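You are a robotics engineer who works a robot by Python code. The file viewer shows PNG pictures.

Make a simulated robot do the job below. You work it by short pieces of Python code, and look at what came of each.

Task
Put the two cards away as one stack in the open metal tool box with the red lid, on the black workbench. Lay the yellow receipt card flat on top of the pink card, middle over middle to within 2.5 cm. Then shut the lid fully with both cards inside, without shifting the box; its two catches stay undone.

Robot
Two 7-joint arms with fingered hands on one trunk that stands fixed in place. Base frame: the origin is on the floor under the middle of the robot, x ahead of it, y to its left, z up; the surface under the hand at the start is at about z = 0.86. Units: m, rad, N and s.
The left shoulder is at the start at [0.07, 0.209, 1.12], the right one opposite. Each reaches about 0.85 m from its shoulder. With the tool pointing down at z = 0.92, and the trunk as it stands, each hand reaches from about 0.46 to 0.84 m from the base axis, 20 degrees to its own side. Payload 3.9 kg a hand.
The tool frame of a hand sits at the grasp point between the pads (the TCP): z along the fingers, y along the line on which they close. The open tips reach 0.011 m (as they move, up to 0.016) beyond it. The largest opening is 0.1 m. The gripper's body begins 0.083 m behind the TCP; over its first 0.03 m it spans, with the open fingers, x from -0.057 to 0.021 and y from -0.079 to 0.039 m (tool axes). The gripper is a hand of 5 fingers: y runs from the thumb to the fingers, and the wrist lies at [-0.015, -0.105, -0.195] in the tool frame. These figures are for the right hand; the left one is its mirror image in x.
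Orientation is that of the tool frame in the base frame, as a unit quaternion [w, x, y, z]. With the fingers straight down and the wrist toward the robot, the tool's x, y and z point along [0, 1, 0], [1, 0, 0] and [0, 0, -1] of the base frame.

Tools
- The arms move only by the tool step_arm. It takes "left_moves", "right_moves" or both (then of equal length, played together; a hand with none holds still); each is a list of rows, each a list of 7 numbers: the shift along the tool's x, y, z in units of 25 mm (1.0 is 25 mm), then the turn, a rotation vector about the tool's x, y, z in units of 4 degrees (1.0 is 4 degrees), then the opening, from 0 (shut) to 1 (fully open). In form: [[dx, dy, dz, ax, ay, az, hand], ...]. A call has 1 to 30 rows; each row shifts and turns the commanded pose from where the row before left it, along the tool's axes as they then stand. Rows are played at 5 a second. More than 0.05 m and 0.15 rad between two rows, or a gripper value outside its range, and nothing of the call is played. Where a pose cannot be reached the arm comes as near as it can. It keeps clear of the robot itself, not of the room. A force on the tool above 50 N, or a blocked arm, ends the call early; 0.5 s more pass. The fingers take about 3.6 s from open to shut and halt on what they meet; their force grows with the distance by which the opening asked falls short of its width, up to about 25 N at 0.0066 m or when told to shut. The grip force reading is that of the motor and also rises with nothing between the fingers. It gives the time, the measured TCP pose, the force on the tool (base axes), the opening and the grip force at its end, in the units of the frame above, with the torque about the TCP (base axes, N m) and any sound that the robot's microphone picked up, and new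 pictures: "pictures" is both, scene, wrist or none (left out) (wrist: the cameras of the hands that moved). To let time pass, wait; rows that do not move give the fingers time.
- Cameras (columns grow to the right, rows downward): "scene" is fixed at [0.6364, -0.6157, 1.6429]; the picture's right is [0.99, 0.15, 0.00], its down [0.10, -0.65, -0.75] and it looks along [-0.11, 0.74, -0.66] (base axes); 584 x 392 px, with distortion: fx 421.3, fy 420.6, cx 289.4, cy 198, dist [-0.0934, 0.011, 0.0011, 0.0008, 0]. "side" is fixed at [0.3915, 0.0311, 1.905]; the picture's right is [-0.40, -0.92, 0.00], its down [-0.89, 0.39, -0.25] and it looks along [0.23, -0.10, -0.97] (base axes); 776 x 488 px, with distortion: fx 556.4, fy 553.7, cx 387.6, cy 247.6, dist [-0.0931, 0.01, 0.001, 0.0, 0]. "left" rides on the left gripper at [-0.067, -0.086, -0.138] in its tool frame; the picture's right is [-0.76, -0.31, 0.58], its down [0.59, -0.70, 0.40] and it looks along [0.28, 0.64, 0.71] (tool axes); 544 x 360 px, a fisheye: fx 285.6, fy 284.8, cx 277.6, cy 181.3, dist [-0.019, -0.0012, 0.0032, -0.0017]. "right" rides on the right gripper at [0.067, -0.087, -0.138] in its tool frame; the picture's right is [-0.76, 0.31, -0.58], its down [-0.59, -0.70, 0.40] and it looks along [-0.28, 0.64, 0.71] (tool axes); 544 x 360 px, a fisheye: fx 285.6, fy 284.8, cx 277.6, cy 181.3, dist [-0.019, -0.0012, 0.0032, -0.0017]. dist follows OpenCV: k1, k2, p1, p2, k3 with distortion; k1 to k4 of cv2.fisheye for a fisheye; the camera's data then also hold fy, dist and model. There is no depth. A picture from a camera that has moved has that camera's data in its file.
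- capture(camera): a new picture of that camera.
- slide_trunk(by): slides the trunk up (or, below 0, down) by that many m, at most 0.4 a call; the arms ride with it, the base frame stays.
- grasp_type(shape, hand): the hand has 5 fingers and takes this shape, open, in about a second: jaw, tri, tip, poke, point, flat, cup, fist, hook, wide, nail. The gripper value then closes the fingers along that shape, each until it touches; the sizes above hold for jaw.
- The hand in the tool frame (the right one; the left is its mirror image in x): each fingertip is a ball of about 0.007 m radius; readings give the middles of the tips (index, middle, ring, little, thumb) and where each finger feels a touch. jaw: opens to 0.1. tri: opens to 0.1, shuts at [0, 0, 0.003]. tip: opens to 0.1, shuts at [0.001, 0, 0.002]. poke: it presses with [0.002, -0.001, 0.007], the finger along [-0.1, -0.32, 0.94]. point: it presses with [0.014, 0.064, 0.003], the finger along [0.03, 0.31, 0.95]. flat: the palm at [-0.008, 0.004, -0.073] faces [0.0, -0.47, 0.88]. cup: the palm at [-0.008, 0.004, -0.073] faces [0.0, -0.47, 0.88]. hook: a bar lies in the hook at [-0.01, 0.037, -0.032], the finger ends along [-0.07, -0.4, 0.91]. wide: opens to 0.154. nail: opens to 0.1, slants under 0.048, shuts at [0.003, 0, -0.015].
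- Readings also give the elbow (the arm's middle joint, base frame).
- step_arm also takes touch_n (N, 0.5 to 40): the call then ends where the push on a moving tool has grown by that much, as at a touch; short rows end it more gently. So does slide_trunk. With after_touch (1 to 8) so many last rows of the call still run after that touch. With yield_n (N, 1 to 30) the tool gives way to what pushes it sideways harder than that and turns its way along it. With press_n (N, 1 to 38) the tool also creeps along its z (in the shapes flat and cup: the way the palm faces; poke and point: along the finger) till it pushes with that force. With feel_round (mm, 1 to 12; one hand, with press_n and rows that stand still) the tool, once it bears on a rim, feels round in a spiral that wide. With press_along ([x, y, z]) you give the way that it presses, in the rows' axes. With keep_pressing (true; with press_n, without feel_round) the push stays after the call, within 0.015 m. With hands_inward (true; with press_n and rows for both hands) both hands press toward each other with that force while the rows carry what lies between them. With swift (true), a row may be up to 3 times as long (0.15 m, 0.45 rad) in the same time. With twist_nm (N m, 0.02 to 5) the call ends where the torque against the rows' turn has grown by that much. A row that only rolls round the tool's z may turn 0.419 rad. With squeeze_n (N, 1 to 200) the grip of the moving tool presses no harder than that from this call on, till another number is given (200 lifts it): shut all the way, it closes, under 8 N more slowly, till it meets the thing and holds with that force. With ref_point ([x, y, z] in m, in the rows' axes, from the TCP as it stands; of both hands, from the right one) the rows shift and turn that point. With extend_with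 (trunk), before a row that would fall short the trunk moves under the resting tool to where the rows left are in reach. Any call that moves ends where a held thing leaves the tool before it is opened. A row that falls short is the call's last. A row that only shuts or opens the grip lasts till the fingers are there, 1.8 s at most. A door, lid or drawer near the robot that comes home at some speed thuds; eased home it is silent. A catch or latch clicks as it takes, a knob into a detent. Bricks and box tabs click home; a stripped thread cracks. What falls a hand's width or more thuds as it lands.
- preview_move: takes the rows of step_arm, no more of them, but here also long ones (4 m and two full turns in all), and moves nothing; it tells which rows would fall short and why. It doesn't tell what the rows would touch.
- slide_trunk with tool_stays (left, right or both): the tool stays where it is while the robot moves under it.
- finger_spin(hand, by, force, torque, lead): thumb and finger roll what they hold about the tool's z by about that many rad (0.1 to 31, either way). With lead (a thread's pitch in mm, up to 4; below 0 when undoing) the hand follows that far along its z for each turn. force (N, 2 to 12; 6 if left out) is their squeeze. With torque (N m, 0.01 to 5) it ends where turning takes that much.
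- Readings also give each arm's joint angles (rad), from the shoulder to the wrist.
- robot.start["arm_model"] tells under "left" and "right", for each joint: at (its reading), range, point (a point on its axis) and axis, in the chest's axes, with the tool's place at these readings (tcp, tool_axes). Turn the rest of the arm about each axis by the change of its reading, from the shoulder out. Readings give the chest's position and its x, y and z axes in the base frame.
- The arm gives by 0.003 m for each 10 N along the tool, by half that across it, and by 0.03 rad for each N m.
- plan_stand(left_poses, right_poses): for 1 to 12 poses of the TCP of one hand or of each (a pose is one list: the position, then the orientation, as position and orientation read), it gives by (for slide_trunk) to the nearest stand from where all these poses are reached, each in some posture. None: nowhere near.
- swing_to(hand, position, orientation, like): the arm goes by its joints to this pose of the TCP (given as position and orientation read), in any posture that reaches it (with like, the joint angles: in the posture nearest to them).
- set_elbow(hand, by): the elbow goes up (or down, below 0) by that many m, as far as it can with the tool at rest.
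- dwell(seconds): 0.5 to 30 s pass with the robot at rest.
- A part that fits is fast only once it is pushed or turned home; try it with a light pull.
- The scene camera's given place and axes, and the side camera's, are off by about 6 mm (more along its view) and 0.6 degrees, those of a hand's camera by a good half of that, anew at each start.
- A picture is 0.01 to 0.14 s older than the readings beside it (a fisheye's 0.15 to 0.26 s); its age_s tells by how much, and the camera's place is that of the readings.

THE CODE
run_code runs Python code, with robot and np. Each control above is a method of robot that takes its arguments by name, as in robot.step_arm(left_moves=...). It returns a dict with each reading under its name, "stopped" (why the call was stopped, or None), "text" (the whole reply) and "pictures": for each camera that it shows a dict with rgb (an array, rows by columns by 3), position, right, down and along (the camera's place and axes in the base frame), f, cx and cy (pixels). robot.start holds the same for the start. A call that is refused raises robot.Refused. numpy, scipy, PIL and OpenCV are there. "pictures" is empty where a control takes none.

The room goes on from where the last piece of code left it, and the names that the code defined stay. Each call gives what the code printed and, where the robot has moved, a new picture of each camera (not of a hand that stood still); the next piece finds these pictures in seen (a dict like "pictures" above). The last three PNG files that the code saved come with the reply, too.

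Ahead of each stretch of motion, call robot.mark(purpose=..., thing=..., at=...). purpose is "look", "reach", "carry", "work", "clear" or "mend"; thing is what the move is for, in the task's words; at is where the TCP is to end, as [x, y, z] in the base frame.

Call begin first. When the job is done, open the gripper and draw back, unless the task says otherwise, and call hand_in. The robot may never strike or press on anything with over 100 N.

Request:
begin()

```text
The code runs in /workdir/runs/start0.
time_s: 0.0
left_position: [0.4342, 0.2159, 1.2742]
left_orientation: [0.0, 0.707, 0.707, -0.001]
left_force: [-0.5, 0.1, -0.6]
left_moment: [0.0, 0.02, -0.02]
left_gripper_width: 0.0997
left_finger_force: 0.0
left_shape: jaw
left_fingertips: [[-0.0053, 0.0558, -0.0007], [0.0114, 0.057, 0.0043], [0.028, 0.0588, 0.0002], [0.0435, 0.0532, -0.0213], [0.0001, -0.0574, 0.0028]]
left_joint angles: [2.96, 0.97, 1.019, 1.808, -0.553, -1.908, 1.339]
left_elbow: [0.1178, 0.4293, 1.3003]
right_position: [0.5265, -0.2858, 1.2139]
right_orientation: [0.0, 0.707, 0.707, -0.001]
right_force: [0.4, 0.3, -0.9]
right_moment: [-0.04, 0.0, 0.01]
right_gripper_width: 0.0998
right_finger_force: 0.0
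right_shape: jaw
right_fingertips: [[0.0065, 0.0553, 0.0], [-0.011, 0.057, 0.0043], [-0.0285, 0.0568, -0.0002], [-0.0427, 0.0527, -0.0216], [0.0002, -0.0578, 0.0032]]
right_joint angles: [2.101, 1.11, 1.766, 1.676, 0.84, 2.051, 3.011]
right_elbow: [0.1997, -0.4524, 1.2038]
trunk travel left (down, up): [-0.762, 0.078]
chest position: [-0.0002, 0.0001, 1.1211]
chest axes: [[1.0, 0.0, 0.0], [0.0, 1.0, 0.0], [0.0, 0.0, 1.0]]
at 0 s; pictures: scene, right, left, side
```

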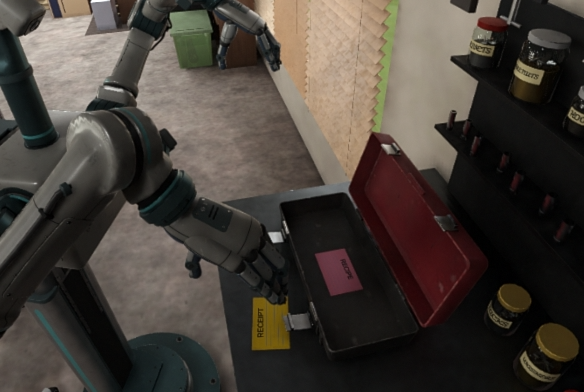

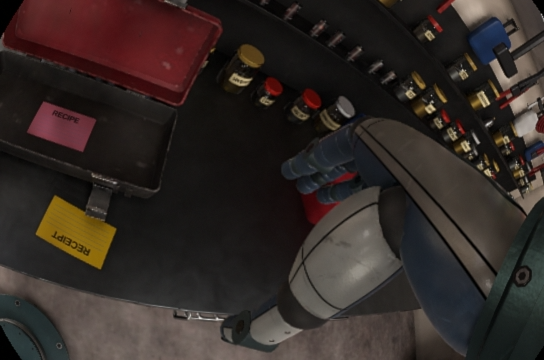

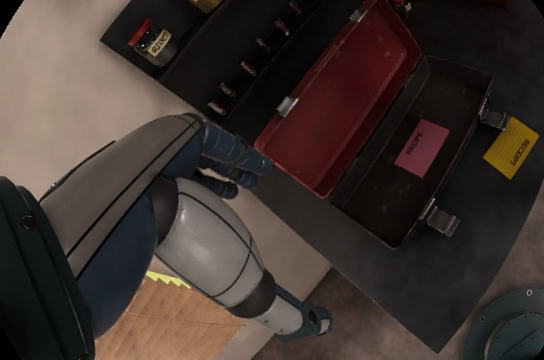

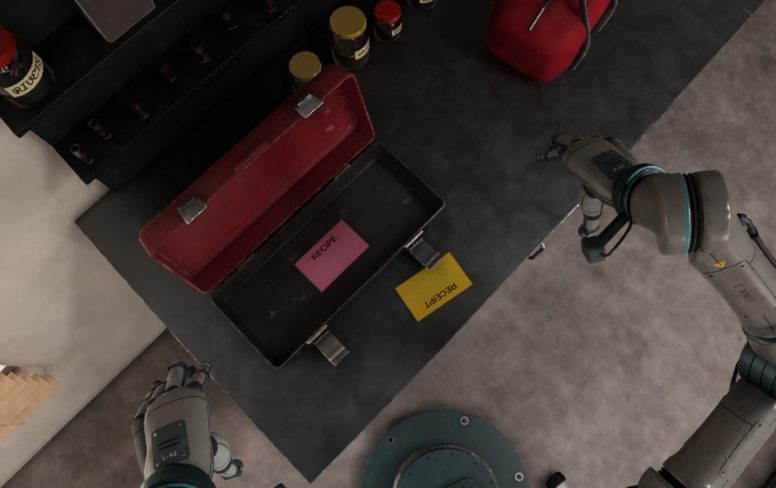

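```python
import cv2, numpy as np
from PIL import Image
S=robot.start
print(S.keys())
for k,p in S['pictures'].items():
    print(k,{a:(b if a!='rgb' else b.shape) for a,b in p.items()})
def crop(p,box,s,name,gamma=1.0):
    im=p['rgb'][box[1]:box[3],box[0]:box[2]]
    im=cv2.resize(im,None,fx=s,fy=s,interpolation=cv2.INTER_CUBIC)
    im=(255*(im/255.)**gamma).astype(np.uint8)
    Image.fromarray(im).save(name)
P=S['pictures']
crop(P['side'],(120,50,520,410),3,'a.png',0.6)
crop(P['scene'],(220,110,520,392),4,'b.png',0.6)
print(S['arm_model'])
```

```text
dict_keys(['stopped', 'text', 'time_s', 'left_position', 'left_orientation', 'left_force', 'left_moment', 'left_gripper_width', 'left_finger_force', 'left_shape', 'left_fingertips', 'left_joint angles', 'left_elbow', 'right_position', 'right_orientation', 'right_force', 'right_moment', 'right_gripper_width', 'right_finger_force', 'right_shape', 'right_fingertips', 'right_joint angles', 'right_elbow', 'trunk travel left (down, up)', 'chest position', 'chest axes', 'pictures', 'arm_model'])
scene {'position': array([ 0.6364, -0.6157,  1.6429]), 'right': array([0.9893, 0.1458, 0.    ]), 'down': array([ 0.0964, -0.6538, -0.7505]), 'along': array([-0.1094,  0.7425, -0.6609]), 'f': 421.3, 'cx': 289.4, 'cy': 198.0, 'fy': 420.6, 'dist': array([-0.0934,  0.011 ,  0.0011,  0.0008,  0.    ]), 'model': 'radial', 'age_s': 0.043, 'rgb': (392, 584, 3)}
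right {'position': array([ 0.4379, -0.2203,  1.3517]), 'right': array([ 0.3068, -0.7561,  0.578 ]), 'down': array([-0.7025, -0.5896, -0.3984]), 'along': array([ 0.6421, -0.2838, -0.7121]), 'f': 285.6, 'cx': 277.6, 'cy': 181.3, 'fy': 284.8, 'dist': array([-0.019 , -0.0012,  0.0032, -0.0017]), 'model': 'fisheye', 'age_s': 0.178, 'rgb': (360, 544, 3)}
left {'position': array([0.3457, 0.1481, 1.4135]), 'right': array([-0.3054, -0.7569, -0.5778]), 'down': array([-0.7032,  0.5884, -0.399 ]), 'along': array([ 0.642 ,  0.2845, -0.712 ]), 'f': 285.6, 'cx': 277.6, 'cy': 181.3, 'fy': 284.8, 'dist': array([-0.019 , -0.0012,  0.0032, -0.0017]), 'model': 'fisheye', 'age_s': 0.241, 'rgb': (360, 544, 3)}
side {'position': array([0.3915, 0.0311, 1.905 ]), 'right': array([-0.3988, -0.9171,  0.    ]), 'down': array([-0.8882,  0.3862, -0.2487]), 'along': array([ 0.2281, -0.0992, -0.9686]), 'f': 556.4, 'cx': 387.6, 'cy': 247.6, 'fy': 553.7, 'dist': array([-0.0931,  0.01  ,  0.001 ,  0.    ,  0.    ]), 'model': 'radial', 'age_s': 0.046, 'rgb': (488, 776, 3)}
{'left': {'at': [2.96008, 0.96988, 1.01945, 1.80868, -0.55292, -1.90677, 1.33779], 'range': [[-1.15192, 2.96706], [-0.40143, 2.56563], [-2.56563, 2.56563], [0.03491, 2.51327], [-2.86234, 2.86234], [-2.86234, 2.86234], [-3.00197, 3.00197]], 'point': [[0.07, 0.1395, 0.0], [0.07, 0.2087, 0.0], [0.0788, 0.28, 0.0481], [0.1185, 0.4321, 0.1779], [0.1906, 0.3811, 0.2465], [0.328, 0.2294, 0.3493], [0.3611, 0.2294, 0.3053]], 'axis': [[0.0, -1.0, 0.0], [-0.9836, 0.0, 0.1805], [-0.1021, -0.8248, -0.5561], [0.7598, 0.2962, -0.5788], [-0.6, 0.6624, -0.4486], [-0.9739, -0.1999, -0.1076], [-0.6018, 0.0001, 0.7986]], 'slides': [False, False, False, False, False, False, False], 'tcp': [0.4332, 0.2143, 0.1543], 'tool_axes': [[0.0, 1.0, -0.0001], [1.0, 0.0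, 0.0], [0.0, -0.0001, -1.0]]}, 'right': {'at': [2.10103, 1.1109, 1.76627, 1.67587, 0.8395, 2.05146, 3.00999], 'range': [[-1.15192, 2.96706], [-0.40143, 2.56563], [-2.56563, 2.56563], [0.03491, 2.51327], [-2.86234, 2.86234], [-2.86234, 2.86234], [-3.00197, 3.00197]], 'point': [[0.07, -0.1395, 0.0], [0.07, -0.2087, 0.0], [0.1031, -0.2862, 0.0194], [0.1999, -0.454, 0.0829], [0.2797, -0.4223, 0.1545], [0.4208, -0.3016, 0.2885], [0.4539, -0.3016, 0.2446]], 'axis': [[0.0, -1.0, 0.0], [0.5058, 0.0, -0.8627], [0.3829, -0.8961, 0.2245], [-0.6463, -0.0863, 0.7582], [0.6162, 0.5271, 0.5852], [0.3919, 0.8584, -0.331], [0.6018, 0.0, -0.7986]], 'slides': [False, False, False, False, False, False, False], 'tcp': [0.526, -0.2866, 0.0936], 'tool_axes': [[0.0001, 1.0, 0.0], [1.0, -0.0001, 0.0], [0.0, 0.0, -1.0]]}}
at 0 s; pictures: a.png, b.png
```

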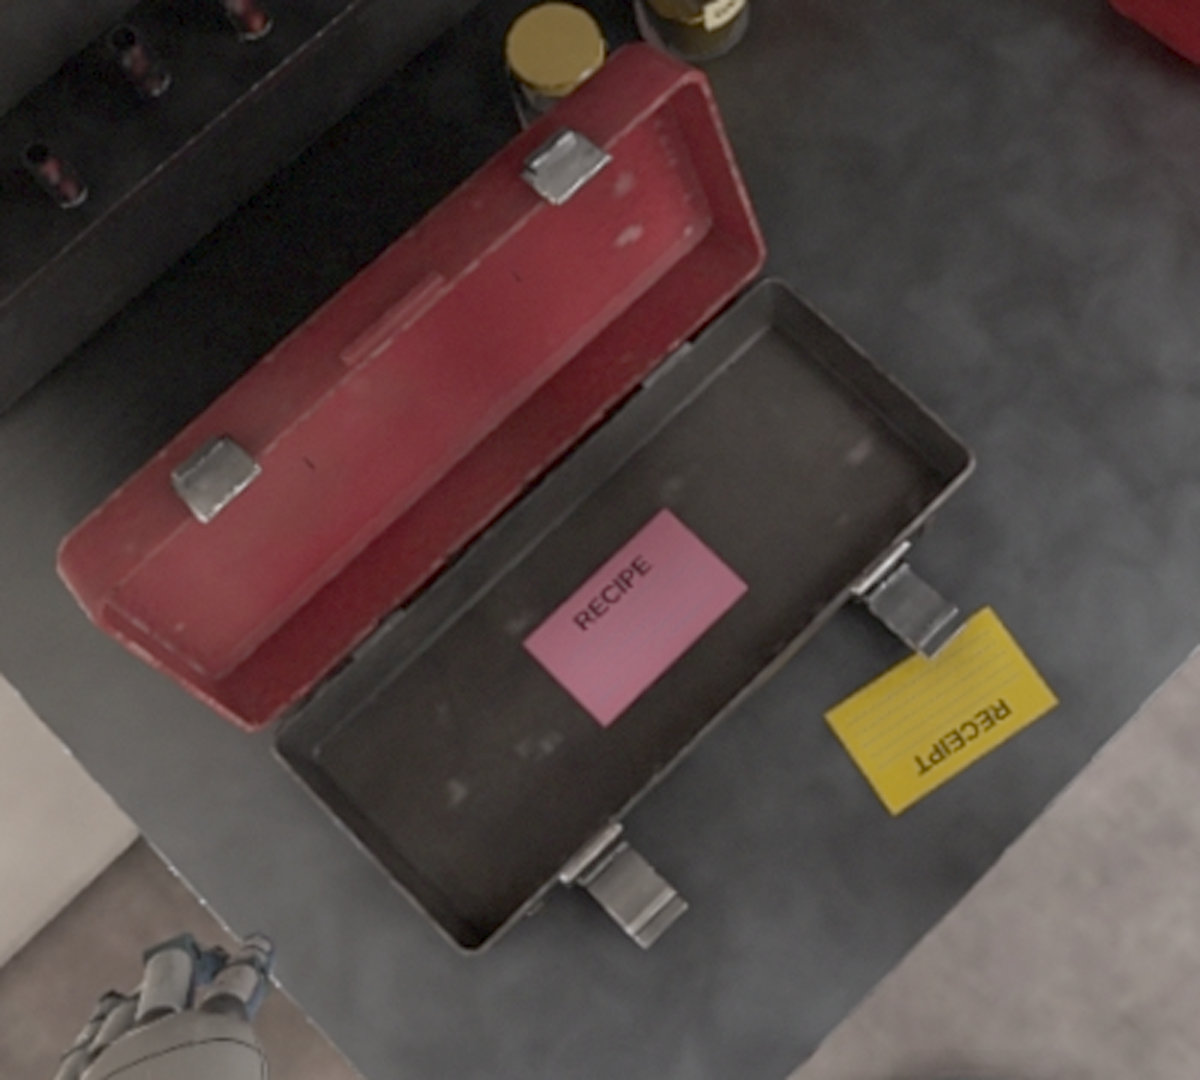

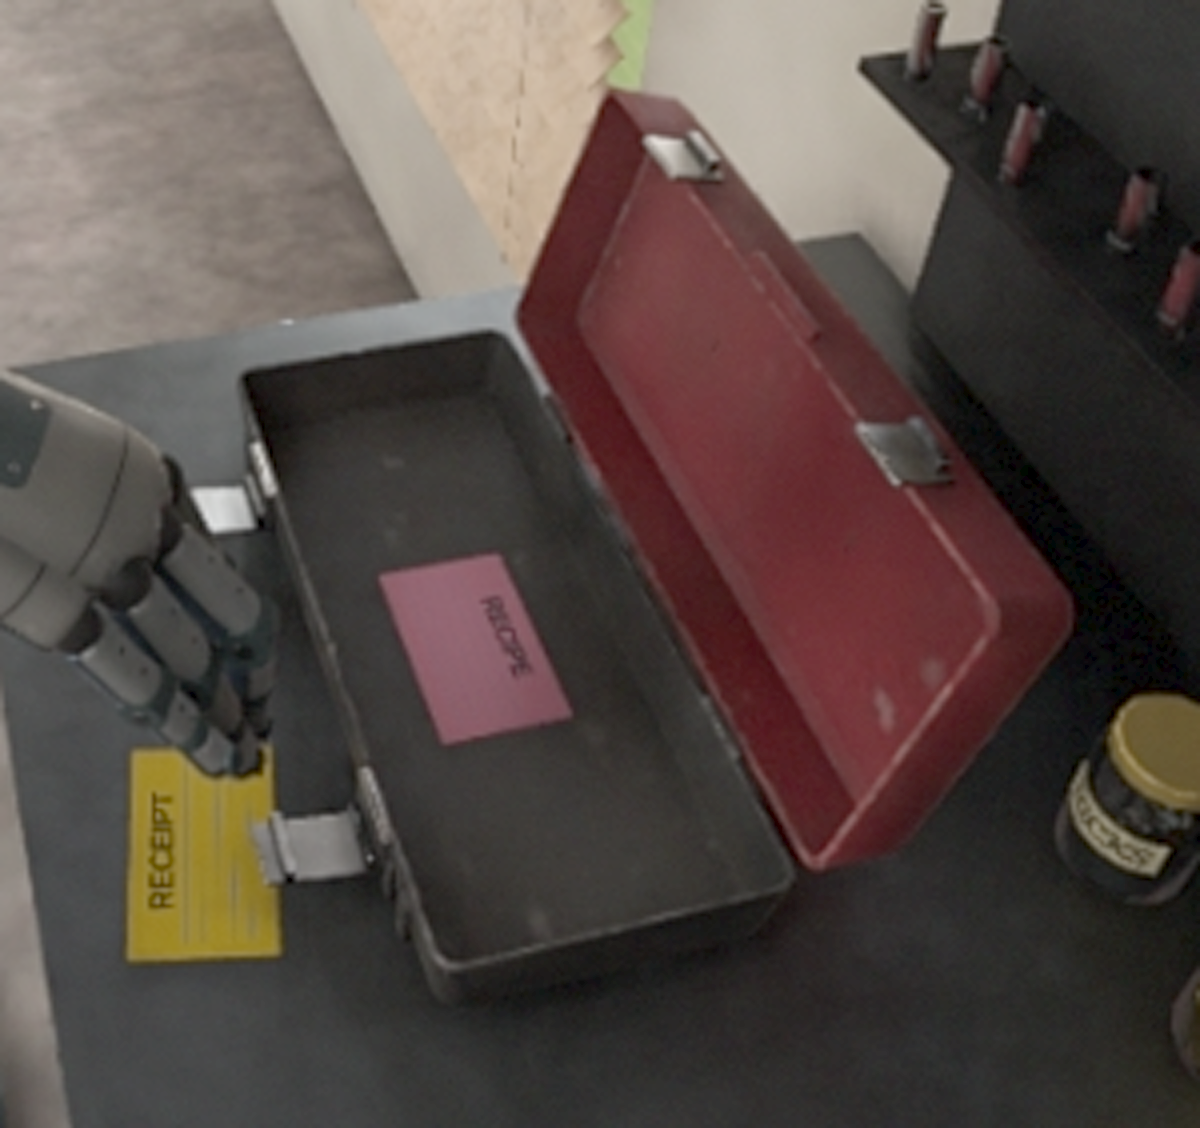

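```python
crop(P['right'],(0,0,260,330),4,'a.png',0.6)
crop(P['left'],(244,0,544,360),3.5,'b.png',0.6)
crop(P['side'],(290,130,640,488),3.5,'c.png',0.6)
```

```text
at 0 s; pictures: a.png, b.png, c.png
```

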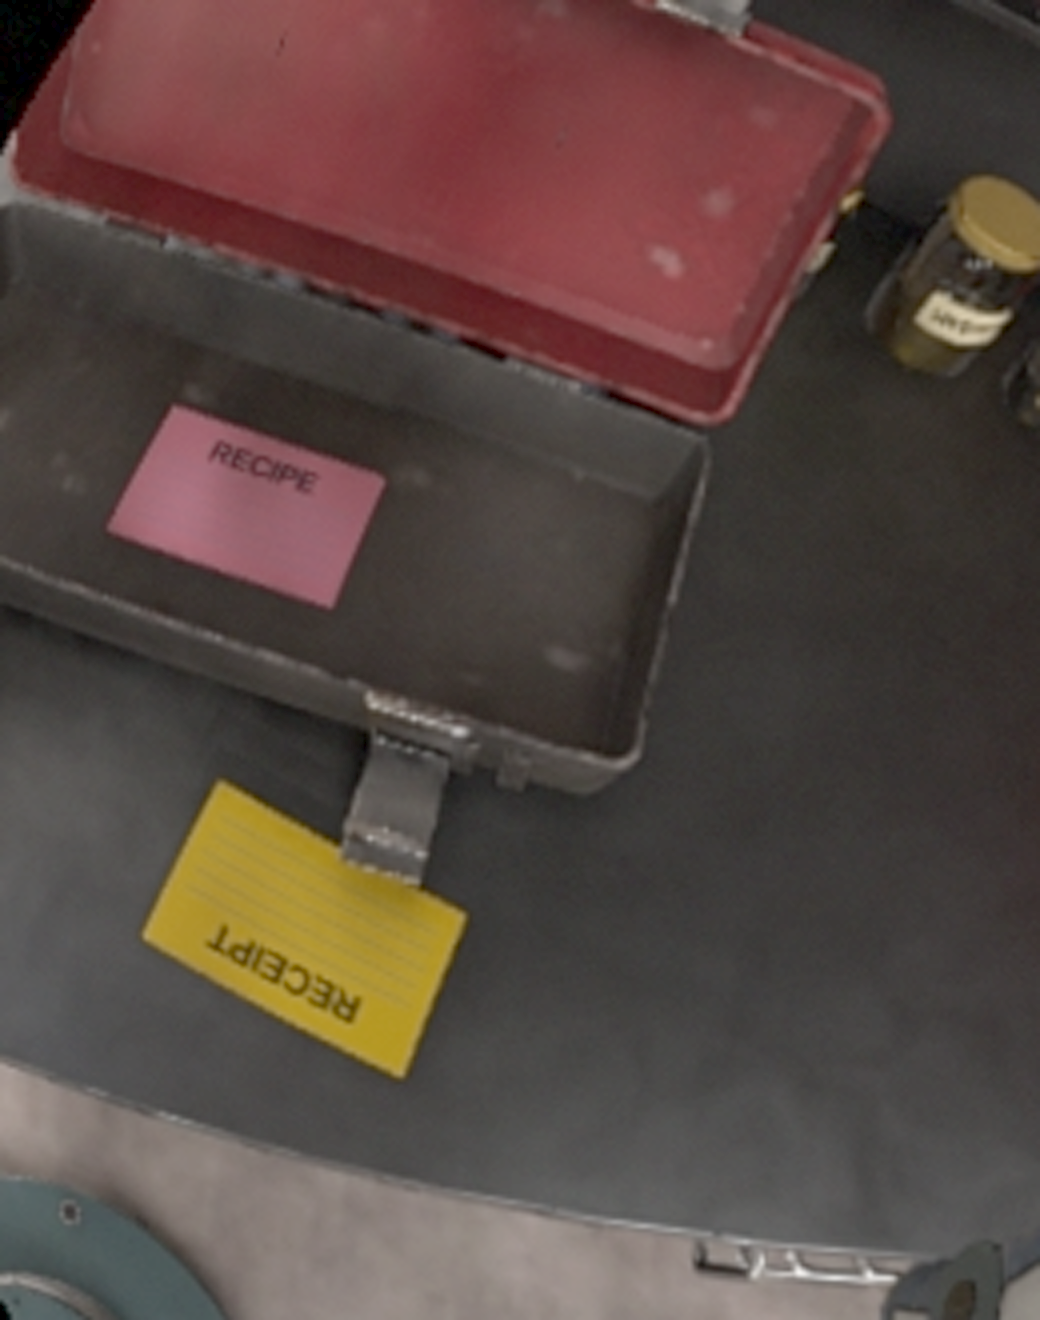

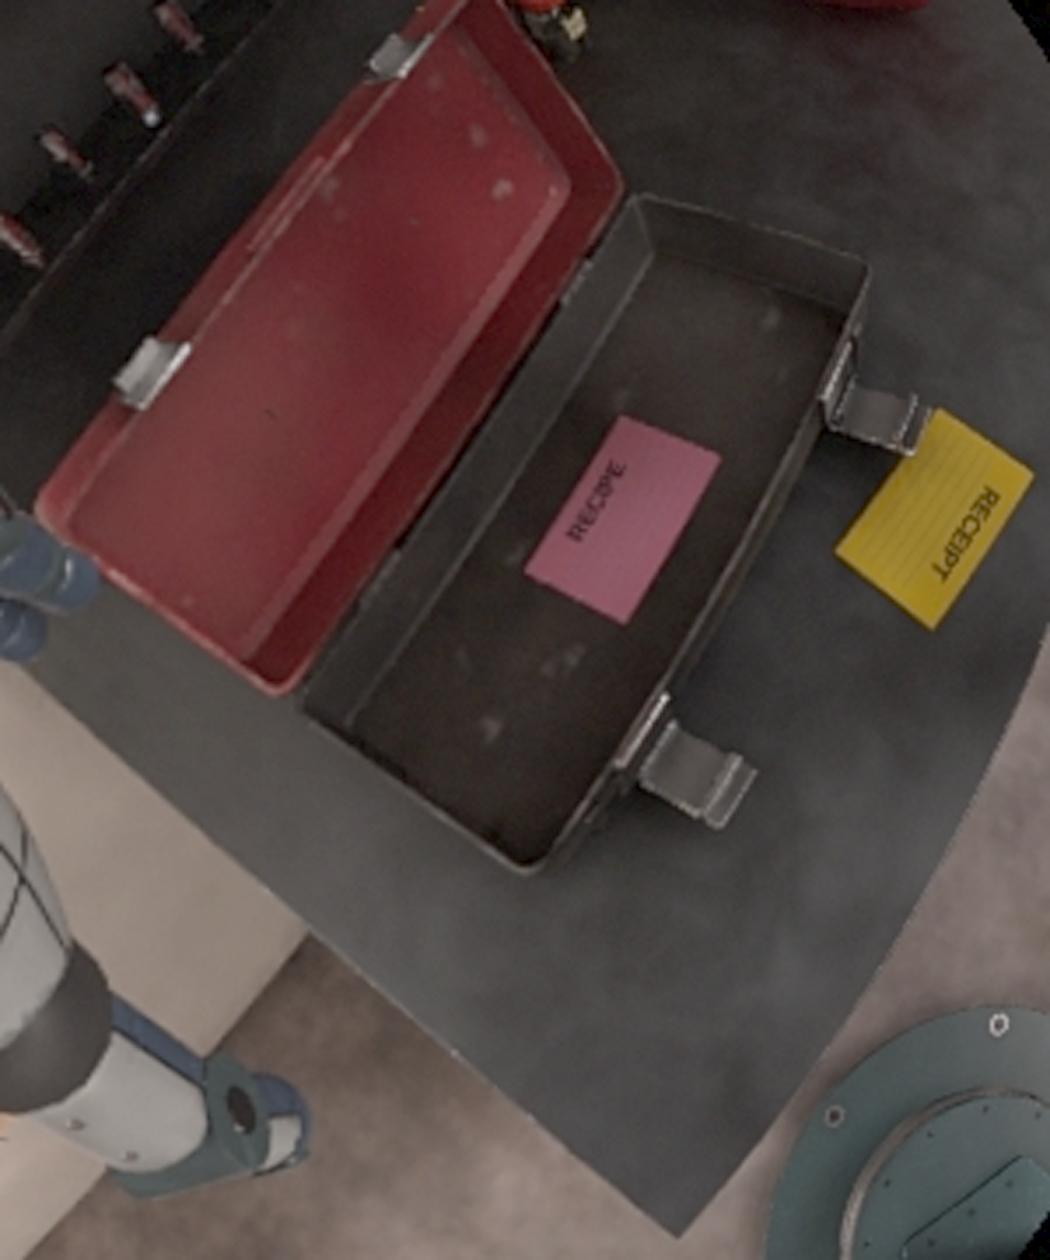

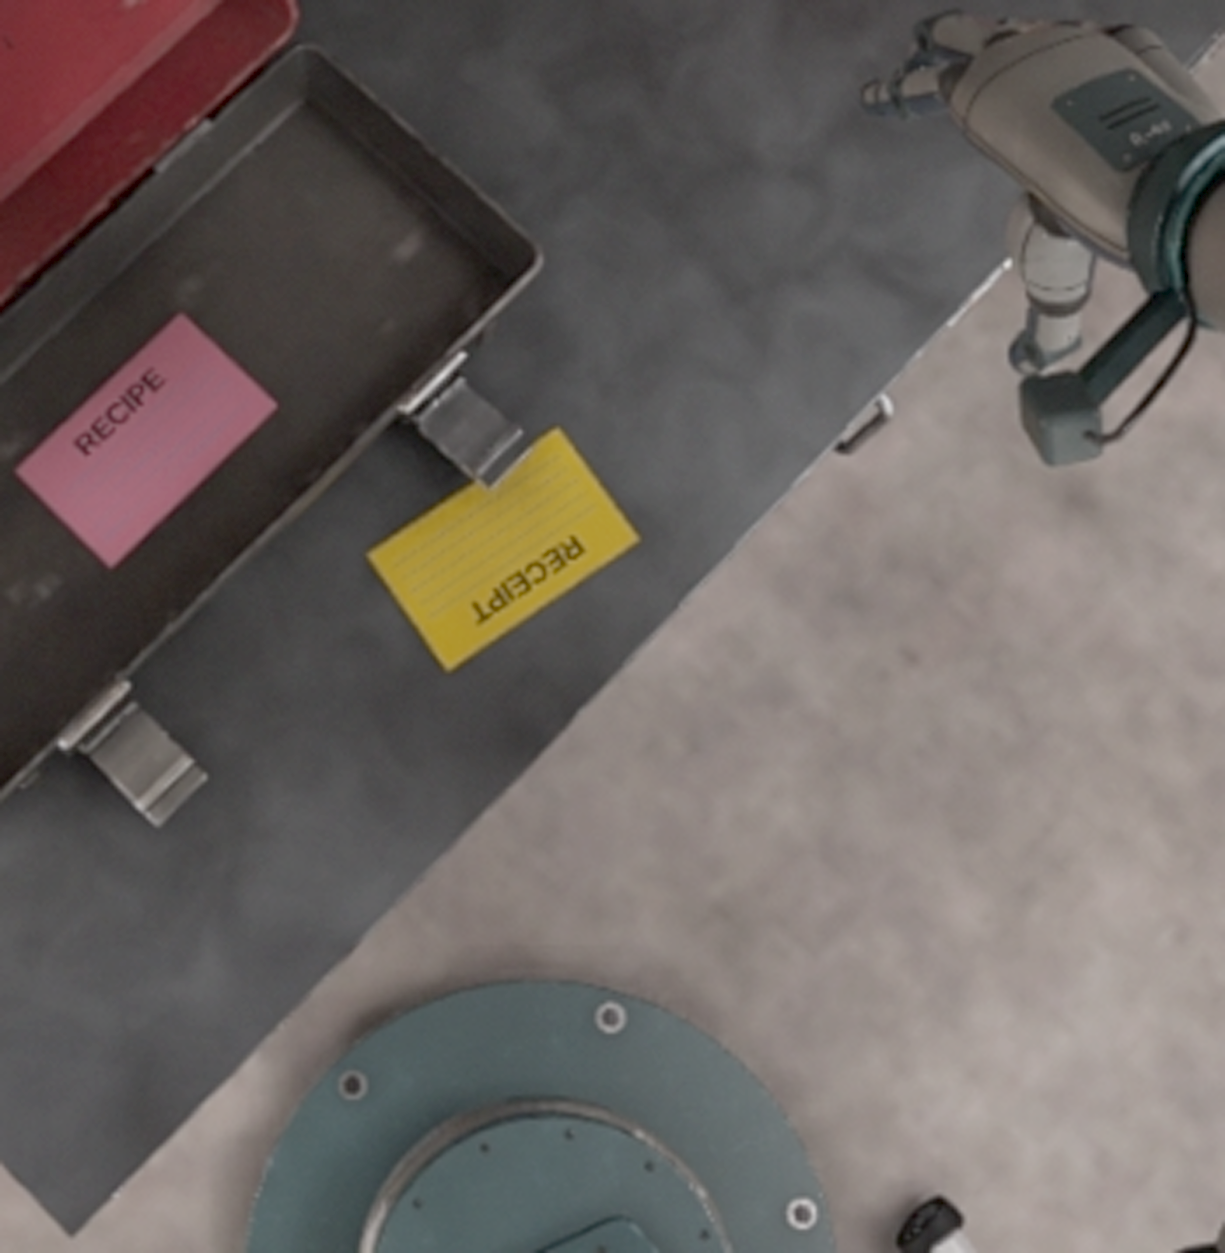

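```python
from scipy.spatial.transform import Rotation as Rot
from scipy.optimize import least_squares
np.set_printoptions(precision=4,suppress=True,linewidth=160)
def K(p): return np.array([[p['f'],0,p['cx']],[0,p['fy'],p['cy']],[0,0,1.]])
def RM(p): return np.stack([p['right'],p['down'],p['along']],1)
def ray(p,uv):
    a=np.array(uv,float).reshape(1,1,2)
    if p['model']=='fisheye': n=cv2.fisheye.undistortPoints(a,K(p),np.array(p['dist'],float))
    else: n=cv2.undistortPointsIter(a,K(p),np.array(p['dist'],float),None,None,(3,100,1e-9))
    d=RM(p)@np.array([n[0,0,0],n[0,0,1],1.]); return d/np.linalg.norm(d)
def proj(p,X):
    X=np.atleast_2d(np.array(X,float)); c=(X-p['position'])@RM(p)
    if p['model']=='fisheye':
        r=np.hypot(c[:,0],c[:,1]); th=np.arctan2(r,c[:,2]); k=p['dist']
        td=th*(1+k[0]*th**2+k[1]*th**4+k[2]*th**6+k[3]*th**8)
        return np.stack([p['f']*td*c[:,0]/r+p['cx'],p['fy']*td*c[:,1]/r+p['cy']],1)
    return cv2.projectPoints(c,np.zeros(3),np.zeros(3),K(p),np.array(p['dist'],float))[0][:,0]
def onz(p,uv,z):
    d=ray(p,uv); return p['position']+d*(z-p['position'][2])/d[2]
def tri(obs):
    A=np.zeros((3,3));b=np.zeros(3)
    for p,uv in obs:
        d=ray(p,uv);M=np.eye(3)-np.outer(d,d);A+=M;b+=M@p['position']
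    X=np.linalg.solve(A,b)
    return X,[np.round(proj(p,X)[0]-uv,1) for p,uv in obs]
def un(o,s): return lambda x,y:(o[0]+(x+.5)/s-.5,o[1]+(y+.5)/s-.5)
sd=un((120,50),3); sc=un((220,110),4); rr=un((0,0),4); ll=un((244,0),3.5); s2=un((290,130),3.5)
F={
'yFL':dict(side=s2(367,555),right=rr(219,779),left=ll(836,551)),
'yFR':dict(side=s2(558,427),right=rr(468,914),left=ll(939,408),scene=sc(281,956)),
'yNR':dict(side=s2(640,539),right=rr(404,1079),left=ll(1035,474),scene=sc(127,961)),
'yNL':dict(side=s2(449,671),right=rr(142,937),left=ll(932,630),scene=sc(132,748)),
'pFL':dict(side=s2(15,469),right=rr(174,404),left=ll(525,571),scene=sc(499,553)),
'pFR':dict(side=s2(182,313),right=rr(387,477),left=ll(622,416),scene=sc(572,716)),
'pNR':dict(side=s2(279,405),right=rr(333,608),left=ll(722,457),scene=sc(445,744)),
'pNL':dict(side=s2(112,568),right=rr(107,529),left=ll(626,624),scene=sc(379,576)),
'bNL':dict(side=sd(473,950),left=ll(528,871),scene=sc(242,375)),
'bNR':dict(side=sd(972,461),left=ll(868,264),scene=sc(447,968),right=rr(634,760)),
'bFR':dict(side=sd(773,279),left=ll(637,197),scene=sc(792,879),right=rr(707,436)),
'bFL':dict(side=sd(276,742),left=ll(300,705),scene=sc(503,334)),
'lTL':dict(side=sd(100,615),left=ll(40,512),scene=sc(612,92)),
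'lTR':dict(side=sd(701,75),scene=sc(995,615),right=rr(886,115)),
'lBR':dict(side=sd(764,258),left=ll(622,187),scene=sc(815,868),right=rr(727,417)),
'lBL':dict(side=sd(256,727),left=ll(281,692),scene=sc(517,320)),
'cRtipL':dict(side=sd(932,658),left=ll(912,453),right=rr(343,858),scene=sc(250,826)),
'cRtipR':dict(side=sd(968,620),left=ll(930,408),right=rr(419,884),scene=sc(266,884)),
'cLtipL':dict(side=sd(645,947),left=ll(719,828)),
'cLtipR':dict(side=sd(688,906),left=ll(757,772)),
'tcorner':dict(side=s2(74,1235),left=ll(679,1239)),
}
for k,o in F.items():
    X,r=tri([(P[c],uv) for c,uv in o.items()]); print(k,X,r)
```

```text
yFL [ 0.5503 -0.0568  0.8697] [array([2.3, 2.9]), array([ 2.1, -3.1]), array([-0.7,  0.5])]
yFR [ 0.5764 -0.1851  0.8582] [array([2.8, 2.4]), array([ 3.6, -1. ]), array([-0.7,  1.7]), array([ 1.3, -2. ])]
yNR [ 0.5001 -0.1998  0.8589] [array([3.2, 2.8]), array([ 3.6, -1.7]), array([-0.7,  1.6]), array([ 1.4, -2.1])]
yNL [ 0.4759 -0.0729  0.8602] [array([2.6, 3. ]), array([ 3.5, -1.6]), array([-0.3,  1.2]), array([ 1.2, -1.8])]
pFL [0.6715 0.1012 0.8644] [array([1.9, 3.2]), array([ 3.6, -0.4]), array([-0.2,  1.4]), array([ 1.2, -2. ])]
pFR [ 0.7192 -0.0175  0.8642] [array([1.9, 2.6]), array([ 3.2, -0.2]), array([-0.3,  1.5]), array([ 1.4, -2. ])]
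pNR [ 0.6485 -0.0466  0.863 ] [array([2.1, 2.7]), array([ 3.6, -0.7]), array([-0.4,  1.5]), array([ 1. , -1.8])]
pNL [0.5997 0.0722 0.8638] [array([2.2, 2.9]), array([ 3.5, -0.6]), array([-0.2,  1.5]), array([ 1.2, -2. ])]
bNL [0.4995 0.1938 0.9037] [array([1.8, 2.6]), array([0.9, 0.1]), array([ 2.6, -0.7])]
bNR [ 0.6595 -0.2071  0.9076] [array([2.9, 1.2]), array([-0.4,  1.9]), array([ 1.7, -2.1]), array([ 2.2, -0.4])]
bFR [ 0.8235 -0.1381  0.912 ] [array([1.5, 1.4]), array([-0.8,  1.4]), array([ 1. , -2.6]), array([2.8, 1.2])]
bFL [0.6656 0.2597 0.9051] [array([1.6, 1.5]), array([0.7, 0.7]), array([ 2.1, -1. ])]
lTL [0.7144 0.2784 1.0986] [array([ 0.2, -0.9]), array([5.8, 3. ]), array([ 2.4, -4. ])]
lTR [ 0.875  -0.1165  1.0912] [array([-0.4,  2.4]), array([ 1.2, -0.9]), array([1.6, 0.6])]
lBR [ 0.8351 -0.1368  0.9188] [array([1.4, 2.2]), array([-0.5,  0.6]), array([ 1.9, -1.6]), array([1.5, 0.6])]
lBL [0.675  0.2646 0.9151] [array([2.4, 2. ]), array([0.4, 0.8]), array([ 2.5, -1.1])]
cRtipL [ 0.5538 -0.1311  0.8888] [array([2.3, 3.1]), array([0.1, 1.5]), array([ 3.6, -1.2]), array([ 2. , -1.9])]
cRtipR [ 0.5667 -0.1631  0.8883] [array([2.9, 3. ]), array([-0.1,  1.9]), array([ 3.9, -1.8]), array([ 1.8, -2. ])]
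cLtipL [0.4657 0.1    0.8846] [array([1.5, 0.7]), array([-1.5, -0.3])]
cLtipR [0.4775 0.0665 0.8865] [array([1.7, 0.9]), array([-1.7, -0.5])]
tcorner [0.2975 0.2104 0.9297] [array([0.2, 2.5]), array([-0.3, -2.4])]
at 0 s; pictures: none, as the robot has not moved
```

```python
cams=['side','scene','right','left']
def adj(p,d):
    q=dict(p); R=RM(p); q['position']=p['position']+R@d[:3]; R2=R@Rot.from_rotvec(d[3:]).as_matrix()
    q['right'],q['down'],q['along']=R2.T; return q
keys=[k for k in F if k!='lTL']
X0={k:tri([(P[c],uv) for c,uv in F[k].items()])[0] for k in keys}
def res(v):
    r=[];Q={}
    for i,c in enumerate(cams):
        d=v[6*i:6*i+6]; Q[c]=adj(P[c],d); s=1 if i<2 else .6
        r+=list(d[:3]/(np.array([.004,.004,.007])*s))+list(d[3:]/(0.007*s))
    X=dict(zip(keys,v[24:].reshape(-1,3)))
    for k in keys:
        w=.3 if k[0] in 'ypt' else 1.2
        for c,uv in F[k].items(): r+=list((proj(Q[c],X[k])[0]-uv)/w)
    zt=X['yFL'][2]
    for k in ['yFR','yNR','yNL','tcorner']: r.append((X[k][2]-zt)/.0004)
    for k in ['pFR','pNR','pNL']: r.append((X[k][2]-X['pFL'][2])/.0003)
    r.append((zt-.86)/.004)
    return np.array(r)
sol=least_squares(res,np.r_[np.zeros(24),np.concatenate([X0[k] for k in keys])],loss='soft_l1',x_scale=.003)
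D={c:sol.x[6*i:6*i+6] for i,c in enumerate(cams)}; Q={c:adj(P[c],D[c]) for c in cams}
X=dict(zip(keys,sol.x[24:].reshape(-1,3)))
print(D,sol.cost)
for k in keys: print(k,X[k],[np.round(proj(Q[c],X[k])[0]-uv,1) for c,uv in F[k].items()])
for a,b in [('yFL','yFR'),('yNL','yNR'),('yFL','yNL'),('yFR','yNR'),('pFL','pFR'),('pFL','pNL'),('bNL','bNR'),('bFL','bFR'),('bFL','bNL')]:
    d=X[a]-X[b];print(a,b,np.linalg.norm(d),np.degrees(np.arctan2(d[1],d[0])))
zt=X['yFL'][2]
for uv in [s2(120,1195),s2(355,945),s2(680,605),s2(1010,262)]: print(onz(Q['side'],uv,zt))
for uv in [rr(0,1060),rr(400,1180),rr(800,1243)]: print(onz(Q['right'],uv,zt))
for uv in [ll(1050,620),ll(900,940),ll(760,1140)]: print(onz(Q['left'],uv,zt))
for uv in [sc(0,690),sc(72,1127)]: print(onz(Q['scene'],uv,zt))
crop(P['right'],(0,240,544,360),2.5,'a.png',0.5)
crop(P['scene'],(0,0,584,392),2.2,'b.png',0.6)
crop(P['side'],(0,0,776,488),1.8,'c.png',0.55)
```

```text
{'side': array([ 0.0002,  0.0003, -0.0071, -0.0055,  0.0045, -0.0023]), 'scene': array([-0.0004, -0.0012,  0.0026,  0.0044,  0.0023,  0.0022]), 'right': array([ 0.0016, -0.001 ,  0.0049, -0.0011,  0.0024,  0.0019]), 'left': array([ 0.0013,  0.0023,  0.0012, -0.0022, -0.0006, -0.0005])} 13.515308024815837
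yFL [ 0.5503 -0.0582  0.8616] [array([ 0.1, -0.1]), array([0.1, 0. ]), array([-0.2,  0.3])]
yFR [ 0.5745 -0.1844  0.8615] [array([ 0. , -0.1]), array([0.1, 0.1]), array([-0.1, -0. ]), array([-0.1, -0.3])]
yNR [ 0.4986 -0.199   0.8616] [array([0.1, 0.1]), array([ 0.1, -0.1]), array([-0. ,  0.1]), array([ 0. , -0.1])]
yNL [ 0.4746 -0.0725  0.8616] [array([-0.3, -0.1]), array([-0.2, -0.1]), array([ 0.3, -0. ]), array([-0.1,  0.5])]
pFL [0.6701 0.1013 0.8653] [array([0.1, 0.3]), array([ 0.2, -0. ]), array([-0.1, -0. ]), array([ 0., -0.])]
pFR [ 0.7174 -0.0175  0.8654] [array([-0.,  0.]), array([-0.1,  0.2]), array([-0.,  0.]), array([0.2, 0.1])]
pNR [ 0.6465 -0.0465  0.8653] [array([-0.,  0.]), array([ 0. , -0.2]), array([ 0. , -0.1]), array([-0.2,  0.1])]
pNL [0.5983 0.0723 0.8653] [array([ 0.1, -0.2]), array([-0.1, -0. ]), array([-0. ,  0.1]), array([-0. , -0.1])]
bNL [0.4958 0.1945 0.9087] [array([-0.5,  0.2]), array([ 0.7, -0.1]), array([ 0.4, -0.1])]
bNR [ 0.6573 -0.2065  0.9103] [array([ 0.4, -1. ]), array([0.1, 0.1]), array([ 0.4, -0.2]), array([-0.9,  0.4])]
bFR [ 0.821  -0.1382  0.9133] [array([-0.3, -0.5]), array([-0.3, -0.1]), array([-0.2, -0.4]), array([0.1, 1.4])]
bFL [0.6612 0.2605 0.9085] [array([-0.1, -0.4]), array([0.2, 0.2]), array([-0.2, -0.1])]
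lTR [ 0.871  -0.1188  1.0954] [array([-0.3,  0.3]), array([-0.3,  0.7]), array([ 0.4, -0.7])]
lBR [ 0.8318 -0.1371  0.9219] [array([-0. ,  0.2]), array([ 0.1, -1.4]), array([0.5, 0.1]), array([-1.1,  0.4])]
lBL [0.6711 0.2658 0.918 ] [array([ 0.5, -0. ]), array([-0.2,  0.3]), array([ 0.4, -0.2])]
cRtipL [ 0.5522 -0.1309  0.8912] [array([-0.3,  0.3]), array([ 0.7, -0.3]), array([-0.2,  0.1]), array([0.6, 0.1])]
cRtipR [ 0.5649 -0.1627  0.8908] [array([0.2, 0.5]), array([0.5, 0.2]), array([ 0.2, -0.5]), array([ 0.5, -0. ])]
cLtipL [0.4586 0.1004 0.8945] [array([-0.2, -0.1]), array([0.2, 0. ])]
cLtipR [0.471  0.0672 0.8922] [array([-0., -0.]), array([0., 0.])]
tcorner [0.2847 0.2212 0.8616] [array([-0. ,  0.1]), array([ 0. , -0.1])]
yFL yFR 0.12849855376054434 100.84202833085874
yNL yNR 0.12873754628903178 100.72595336615346
yFL yNL 0.07701428523378646 10.722958570507876
yFR yNR 0.07727503348004316 10.900396879815204
pFL pFR 0.12781473064392027 111.73614485871387
pFL pNL 0.07744550770661009 21.95584257266994
bNL bNR 0.43235005148299155 111.93374700493774
bFL bFR 0.4295805099971991 111.84409333638256
bFL bNL 0.17807604696739174 21.758542298713987
[0.294  0.1919 0.8616]
[0.3621 0.0311 0.8616]
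[ 0.4569 -0.2033  0.8616]
[ 0.5597 -0.4657  0.8616]
[ 0.391  -0.0493  0.8616]
[ 0.4615 -0.2182  0.8616]
[ 0.5297 -0.3805  0.8616]
[ 0.4296 -0.1357  0.8616]
[0.3537 0.048  0.8616]
[0.3093 0.162  0.8616]
[ 0.391  -0.043   0.8616]
[ 0.4906 -0.287   0.8616]
at 0 s; pictures: a.png, b.png, c.png
```

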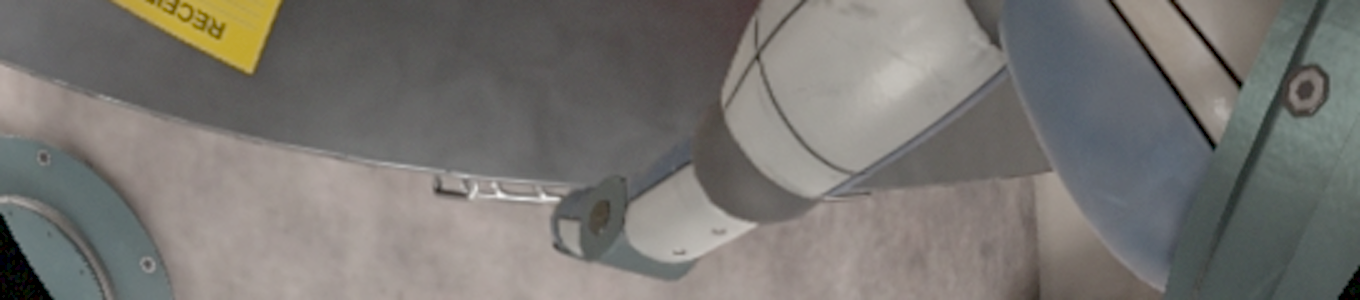

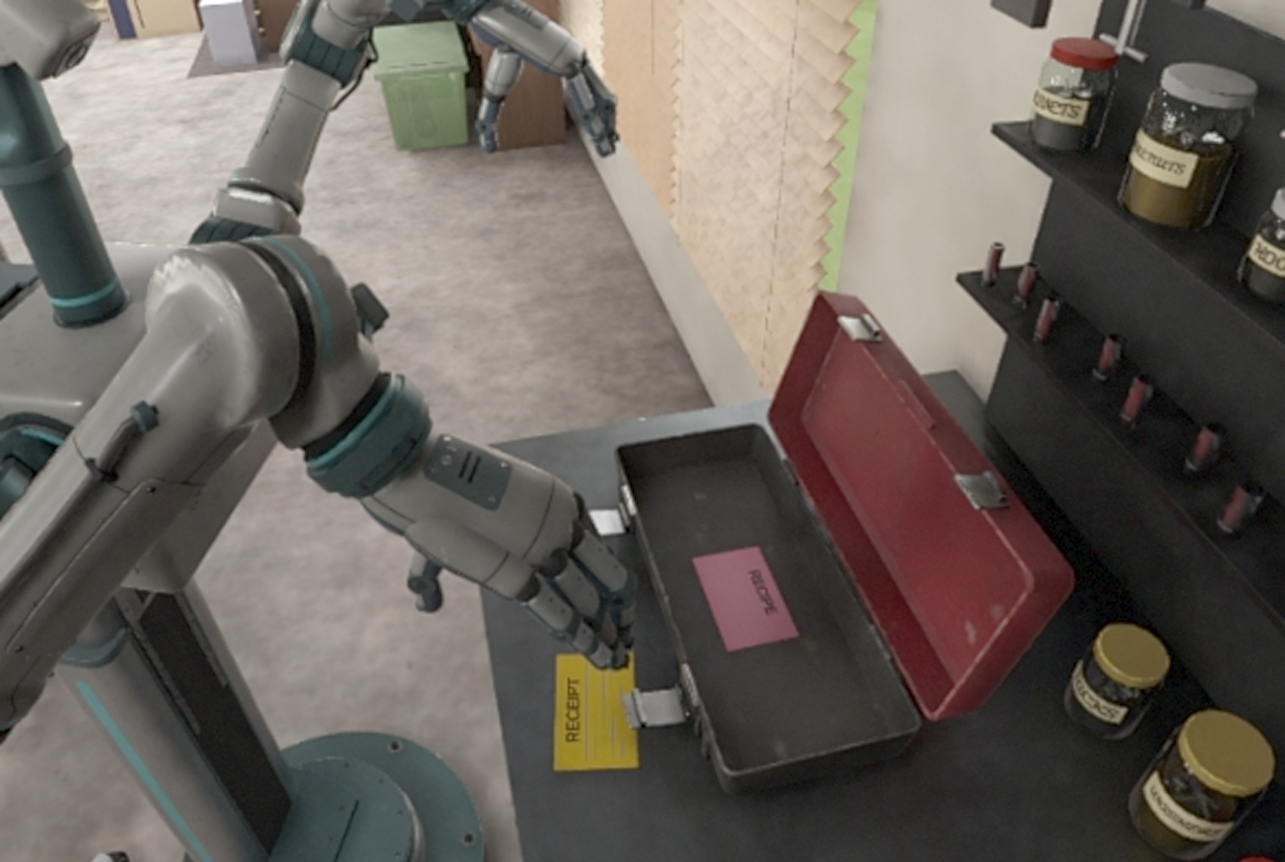

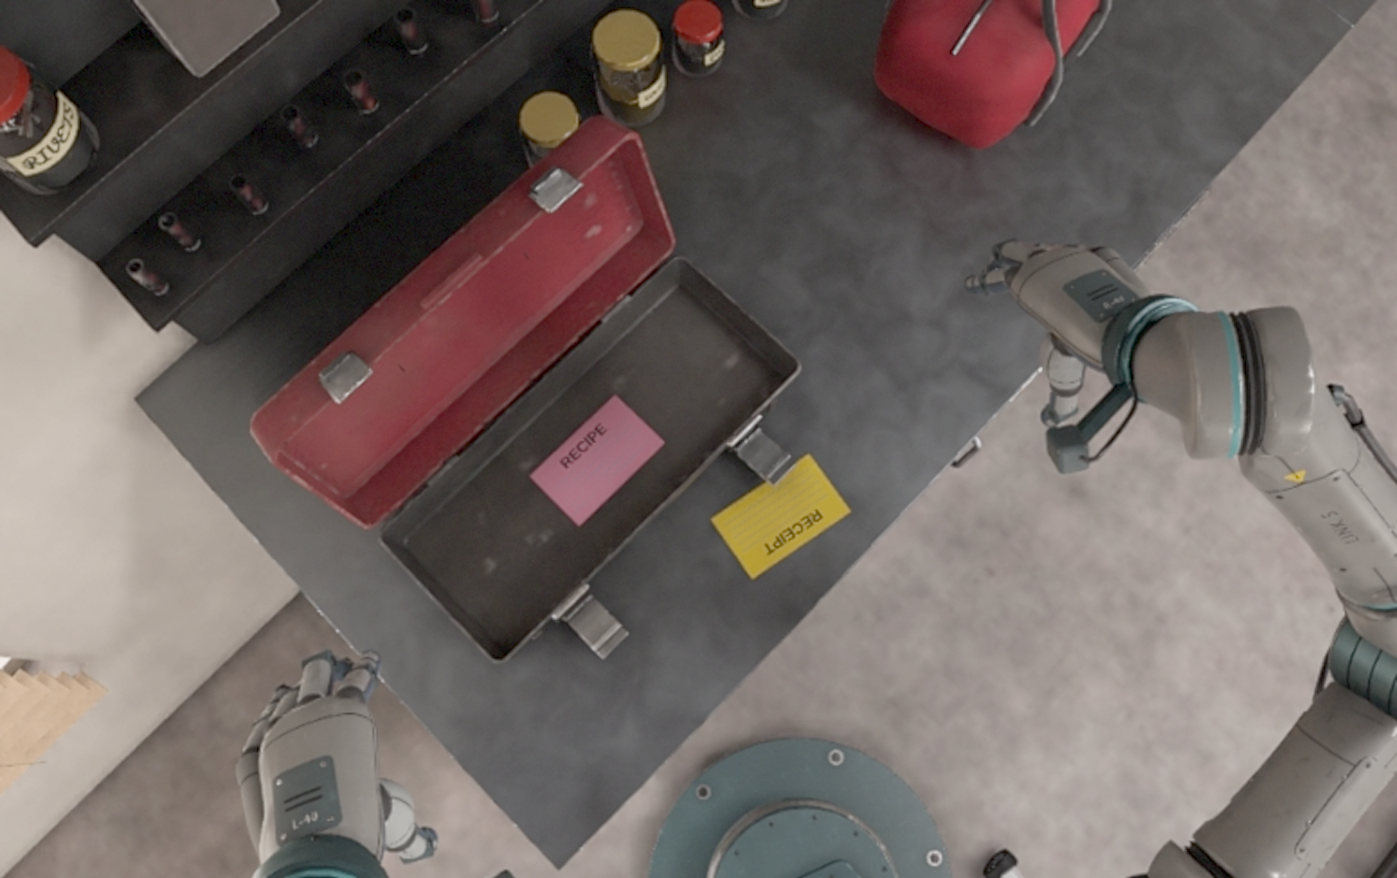

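```python
A=np.radians(21.9); U=np.array([np.cos(A),np.sin(A),0]); V=np.array([-np.sin(A),np.cos(A),0]); Z=np.array([0,0,1.])
RB=np.stack([U,V,Z],1); OB=U*0.348+V*(-0.2205)
def toB(p): return (np.array(p)-OB)@RB
def frB(p): return OB+np.array(p)@RB.T
for k in keys: print(k,toB(X[k]))
h,r=tri([(Q['side'],s2(842,452)),(Q['right'],rr(697,1268))]);print('handle',toB(h),r)
h,r=tri([(Q['side'],s2(890,412)),(Q['right'],rr(757,1277))]);print('handle',toB(h),r)
AM={h:{k:np.array(v) for k,v in S['arm_model'][h].items()} for h in ['left','right']}
def fk(h,q,cz=1.1211,full=False):
    m=AM[h];R=np.eye(3);t=np.array([0,0,cz]);pts=[];axs=[]
    for i in range(7):
        a=m['axis'][i]/np.linalg.norm(m['axis'][i]);p=m['point'][i]
        pts.append(R@p+t);axs.append(R@a)
        Ri=cv2.Rodrigues(a*(q[i]-m['at'][i]))[0]
        t=t+R@(p-Ri@p);R=R@Ri
    pos=R@m['tcp']+t;Rt=R@m['tool_axes'].T
    return (pos,Rt,np.array(pts),np.array(axs)) if full else (pos,Rt)
def ik(h,pos,R,q0,cz=1.1211,n=80):
    m=AM[h];lo,hi=m['range'].T;q=np.clip(np.array(q0,float),lo,hi)
    for it in range(n):
        p,Rt,pts,axs=fk(h,q,cz,True)
        e=np.r_[pos-p,.3*Rot.from_matrix(R@Rt.T).as_rotvec()]
        if np.linalg.norm(e)<1e-4:break
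        J=np.r_[np.cross(axs,p-pts).T,.3*axs.T]
        for _ in range(3):
            dq=J.T@np.linalg.solve(J@J.T+1e-4*np.eye(6),e)
            b=((q<=lo+1e-6)&(dq<0))|((q>=hi-1e-6)&(dq>0))
            if not b.any():break
            J[:,b]=0
        dq*=min(1,.3/max(abs(dq).max(),1e-9));q=np.clip(q+dq,lo,hi)
    return q,np.linalg.norm(e)
def sols(h,pos,R,cz=1.1211,N=40):
    rng=np.random.default_rng(0);lo,hi=AM[h]['range'].T;out=[]
    for i in range(N):
        q,e=ik(h,pos,R,rng.uniform(lo,hi),cz)
        if e<1e-3: out.append(q)
    return out
def under(az,tilt):
    # thumb on top; az = heading in the bench frame (deg), tilt = down from level (deg)
    a=np.radians(az);t=np.radians(tilt);hd=U*np.cos(a)+V*np.sin(a)
    z=hd*np.cos(t)-Z*np.sin(t);y=-Z*np.cos(t)-hd*np.sin(t);return np.stack([np.cross(y,z),y,z],1)
def down(az):
    a=np.radians(az);y=U*np.cos(a)+V*np.sin(a);z=-Z;return np.stack([np.cross(y,z),y,z],1)
for nm,pos,R in [('pinch',frB([-.025,-.1,.862]),under(50,5)),('place',frB([.273,-.05,.91]),under(90,25))]:
    print(nm,pos)
    for q in sorted(sols('right',pos,R),key=lambda q:q[6]): print(q.round(2),fk('right',q,full=True)[2][[3,5]].round(2).tolist())
```

```text
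yFL [ 0.1409 -0.0387  0.8616]
yFR [ 0.1162 -0.1648  0.8615]
yNR [ 0.0404 -0.1501  0.8616]
yNL [ 0.0653 -0.0238  0.8616]
pFL [0.3115 0.0645 0.8653]
pFR [ 0.3112 -0.0633  0.8654]
pNR [ 0.2345 -0.0638  0.8653]
pNL [0.2341 0.0644 0.8653]
bNL [0.1846 0.2161 0.9087]
bNR [ 0.1848 -0.2163  0.9103]
bFR [ 0.3622 -0.2139  0.9133]
bFL [0.3627 0.2156 0.9085]
lTR [ 0.4158 -0.2146  1.0954]
lBR [ 0.3727 -0.217   0.9219]
lBL [0.3739 0.2168 0.918 ]
cRtipL [ 0.1155 -0.1069  0.8912]
cRtipR [ 0.1154 -0.1411  0.8908]
cLtipL [0.115  0.1426 0.8945]
cLtipR [0.114  0.1071 0.8922]
tcorner [-0.0013  0.3196  0.8616]
handle [-0.0131 -0.343   0.6441] [array([-0. , -0.1]), array([-0.,  0.])]
handle [-0.0151 -0.3539  0.7303] [array([-0. , -0.1]), array([-0.1,  0.1])]
pinch [ 0.4192 -0.1769  0.862 ]
[ 2.52  0.54 -0.3   2.2  -2.31  0.8  -2.99] [[0.23, -0.37, 1.3], [0.35, -0.35, 0.98]]
[ 2.65  0.88 -0.25  2.2  -2.81  0.54 -2.51] [[0.18, -0.44, 1.26], [0.35, -0.35, 0.98]]
[ 0.21  1.7   2.44  2.2   2.13  0.67 -1.48] [[0.09, -0.5, 1.14], [0.35, -0.35, 0.98]]
[ 0.4   1.67  2.25  2.2   2.08  0.7  -1.46] [[0.08, -0.5, 1.13], [0.35, -0.35, 0.98]]
[ 1.13  1.65  1.56  2.2   1.97  0.75 -1.41] [[0.08, -0.5, 1.12], [0.35, -0.35, 0.98]]
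[ 1.68  1.66  1.03  2.2   1.9   0.79 -1.38] [[0.07, -0.5, 1.11], [0.35, -0.35, 0.98]]
[ 2.13  1.72  0.6   2.2   1.8   0.86 -1.36] [[0.06, -0.5, 1.09], [0.35, -0.35, 0.98]]
[ 2.29  1.76  0.46  2.2   1.74  0.91 -1.34] [[0.06, -0.49, 1.07], [0.35, -0.35, 0.98]]
[ 2.46  0.38 -0.33  2.2   1.46 -0.96  0.52] [[0.26, -0.32, 1.31], [0.35, -0.35, 0.98]]
[ 2.58  0.71 -0.27  2.2   0.97 -0.66  0.68] [[0.21, -0.4, 1.29], [0.35, -0.35, 0.98]]
[ 2.05 -0.4  -0.67  2.2   2.41 -1.93  0.83] [[0.32, -0.11, 1.23], [0.35, -0.35, 0.98]]
[ 2.77  1.13 -0.27  2.2  -0.02 -0.5   1.41] [[0.14, -0.47, 1.22], [0.35, -0.35, 0.98]]
[ 2.8   1.17 -0.28  2.2  -0.12 -0.51  1.5 ] [[0.13, -0.48, 1.21], [0.35, -0.35, 0.98]]
[ 2.96  1.32 -0.37  2.2  -0.44 -0.58  1.8 ] [[0.11, -0.49, 1.18], [0.35, -0.35, 0.98]]
[ 0.06  1.72  2.57  2.2  -0.62 -0.65  1.96] [[0.09, -0.5, 1.15], [0.35, -0.35, 0.98]]
[ 0.06  1.72  2.57  2.2  -0.62 -0.65  1.96] [[0.09, -0.5, 1.15], [0.35, -0.35, 0.98]]
[ 0.14  1.71  2.5   2.2  -0.64 -0.66  1.99] [[0.09, -0.5, 1.15], [0.35, -0.35, 0.98]]
[ 0.54  1.66  2.12  2.2  -0.72 -0.71  2.06] [[0.08, -0.5, 1.13], [0.35, -0.35, 0.98]]
[ 0.59  1.66  2.08  2.2  -0.73 -0.71  2.07] [[0.08, -0.5, 1.13], [0.35, -0.35, 0.98]]
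[ 0.91  1.65  1.77  2.2  -0.76 -0.74  2.1 ] [[0.08, -0.5, 1.12], [0.35, -0.35, 0.98]]
[-0.98  1.42 -2.57  2.2  -0.89 -0.87  2.24] [[0.06, -0.5, 1.09], [0.35, -0.35, 0.98]]
[-0.98  1.42 -2.57  2.2  -0.89 -0.87  2.24] [[0.06, -0.5, 1.09], [0.35, -0.35, 0.98]]
[ 2.05 -0.4  -0.67  2.2  -1.98  1.92  2.72] [[0.32, -0.11, 1.23], [0.35, -0.35, 0.98]]
[ 2.06 -0.39 -0.67  2.2  -1.98  1.91  2.73] [[0.32, -0.12, 1.23], [0.35, -0.35, 0.98]]
[ 2.29 -0.03 -0.46  2.2  -2.02  1.42  2.9 ] [[0.3, -0.21, 1.29], [0.35, -0.35, 0.98]]
place [ 0.6771 -0.0194  0.91  ]
at 0 s; pictures: none, as the robot has not moved
```

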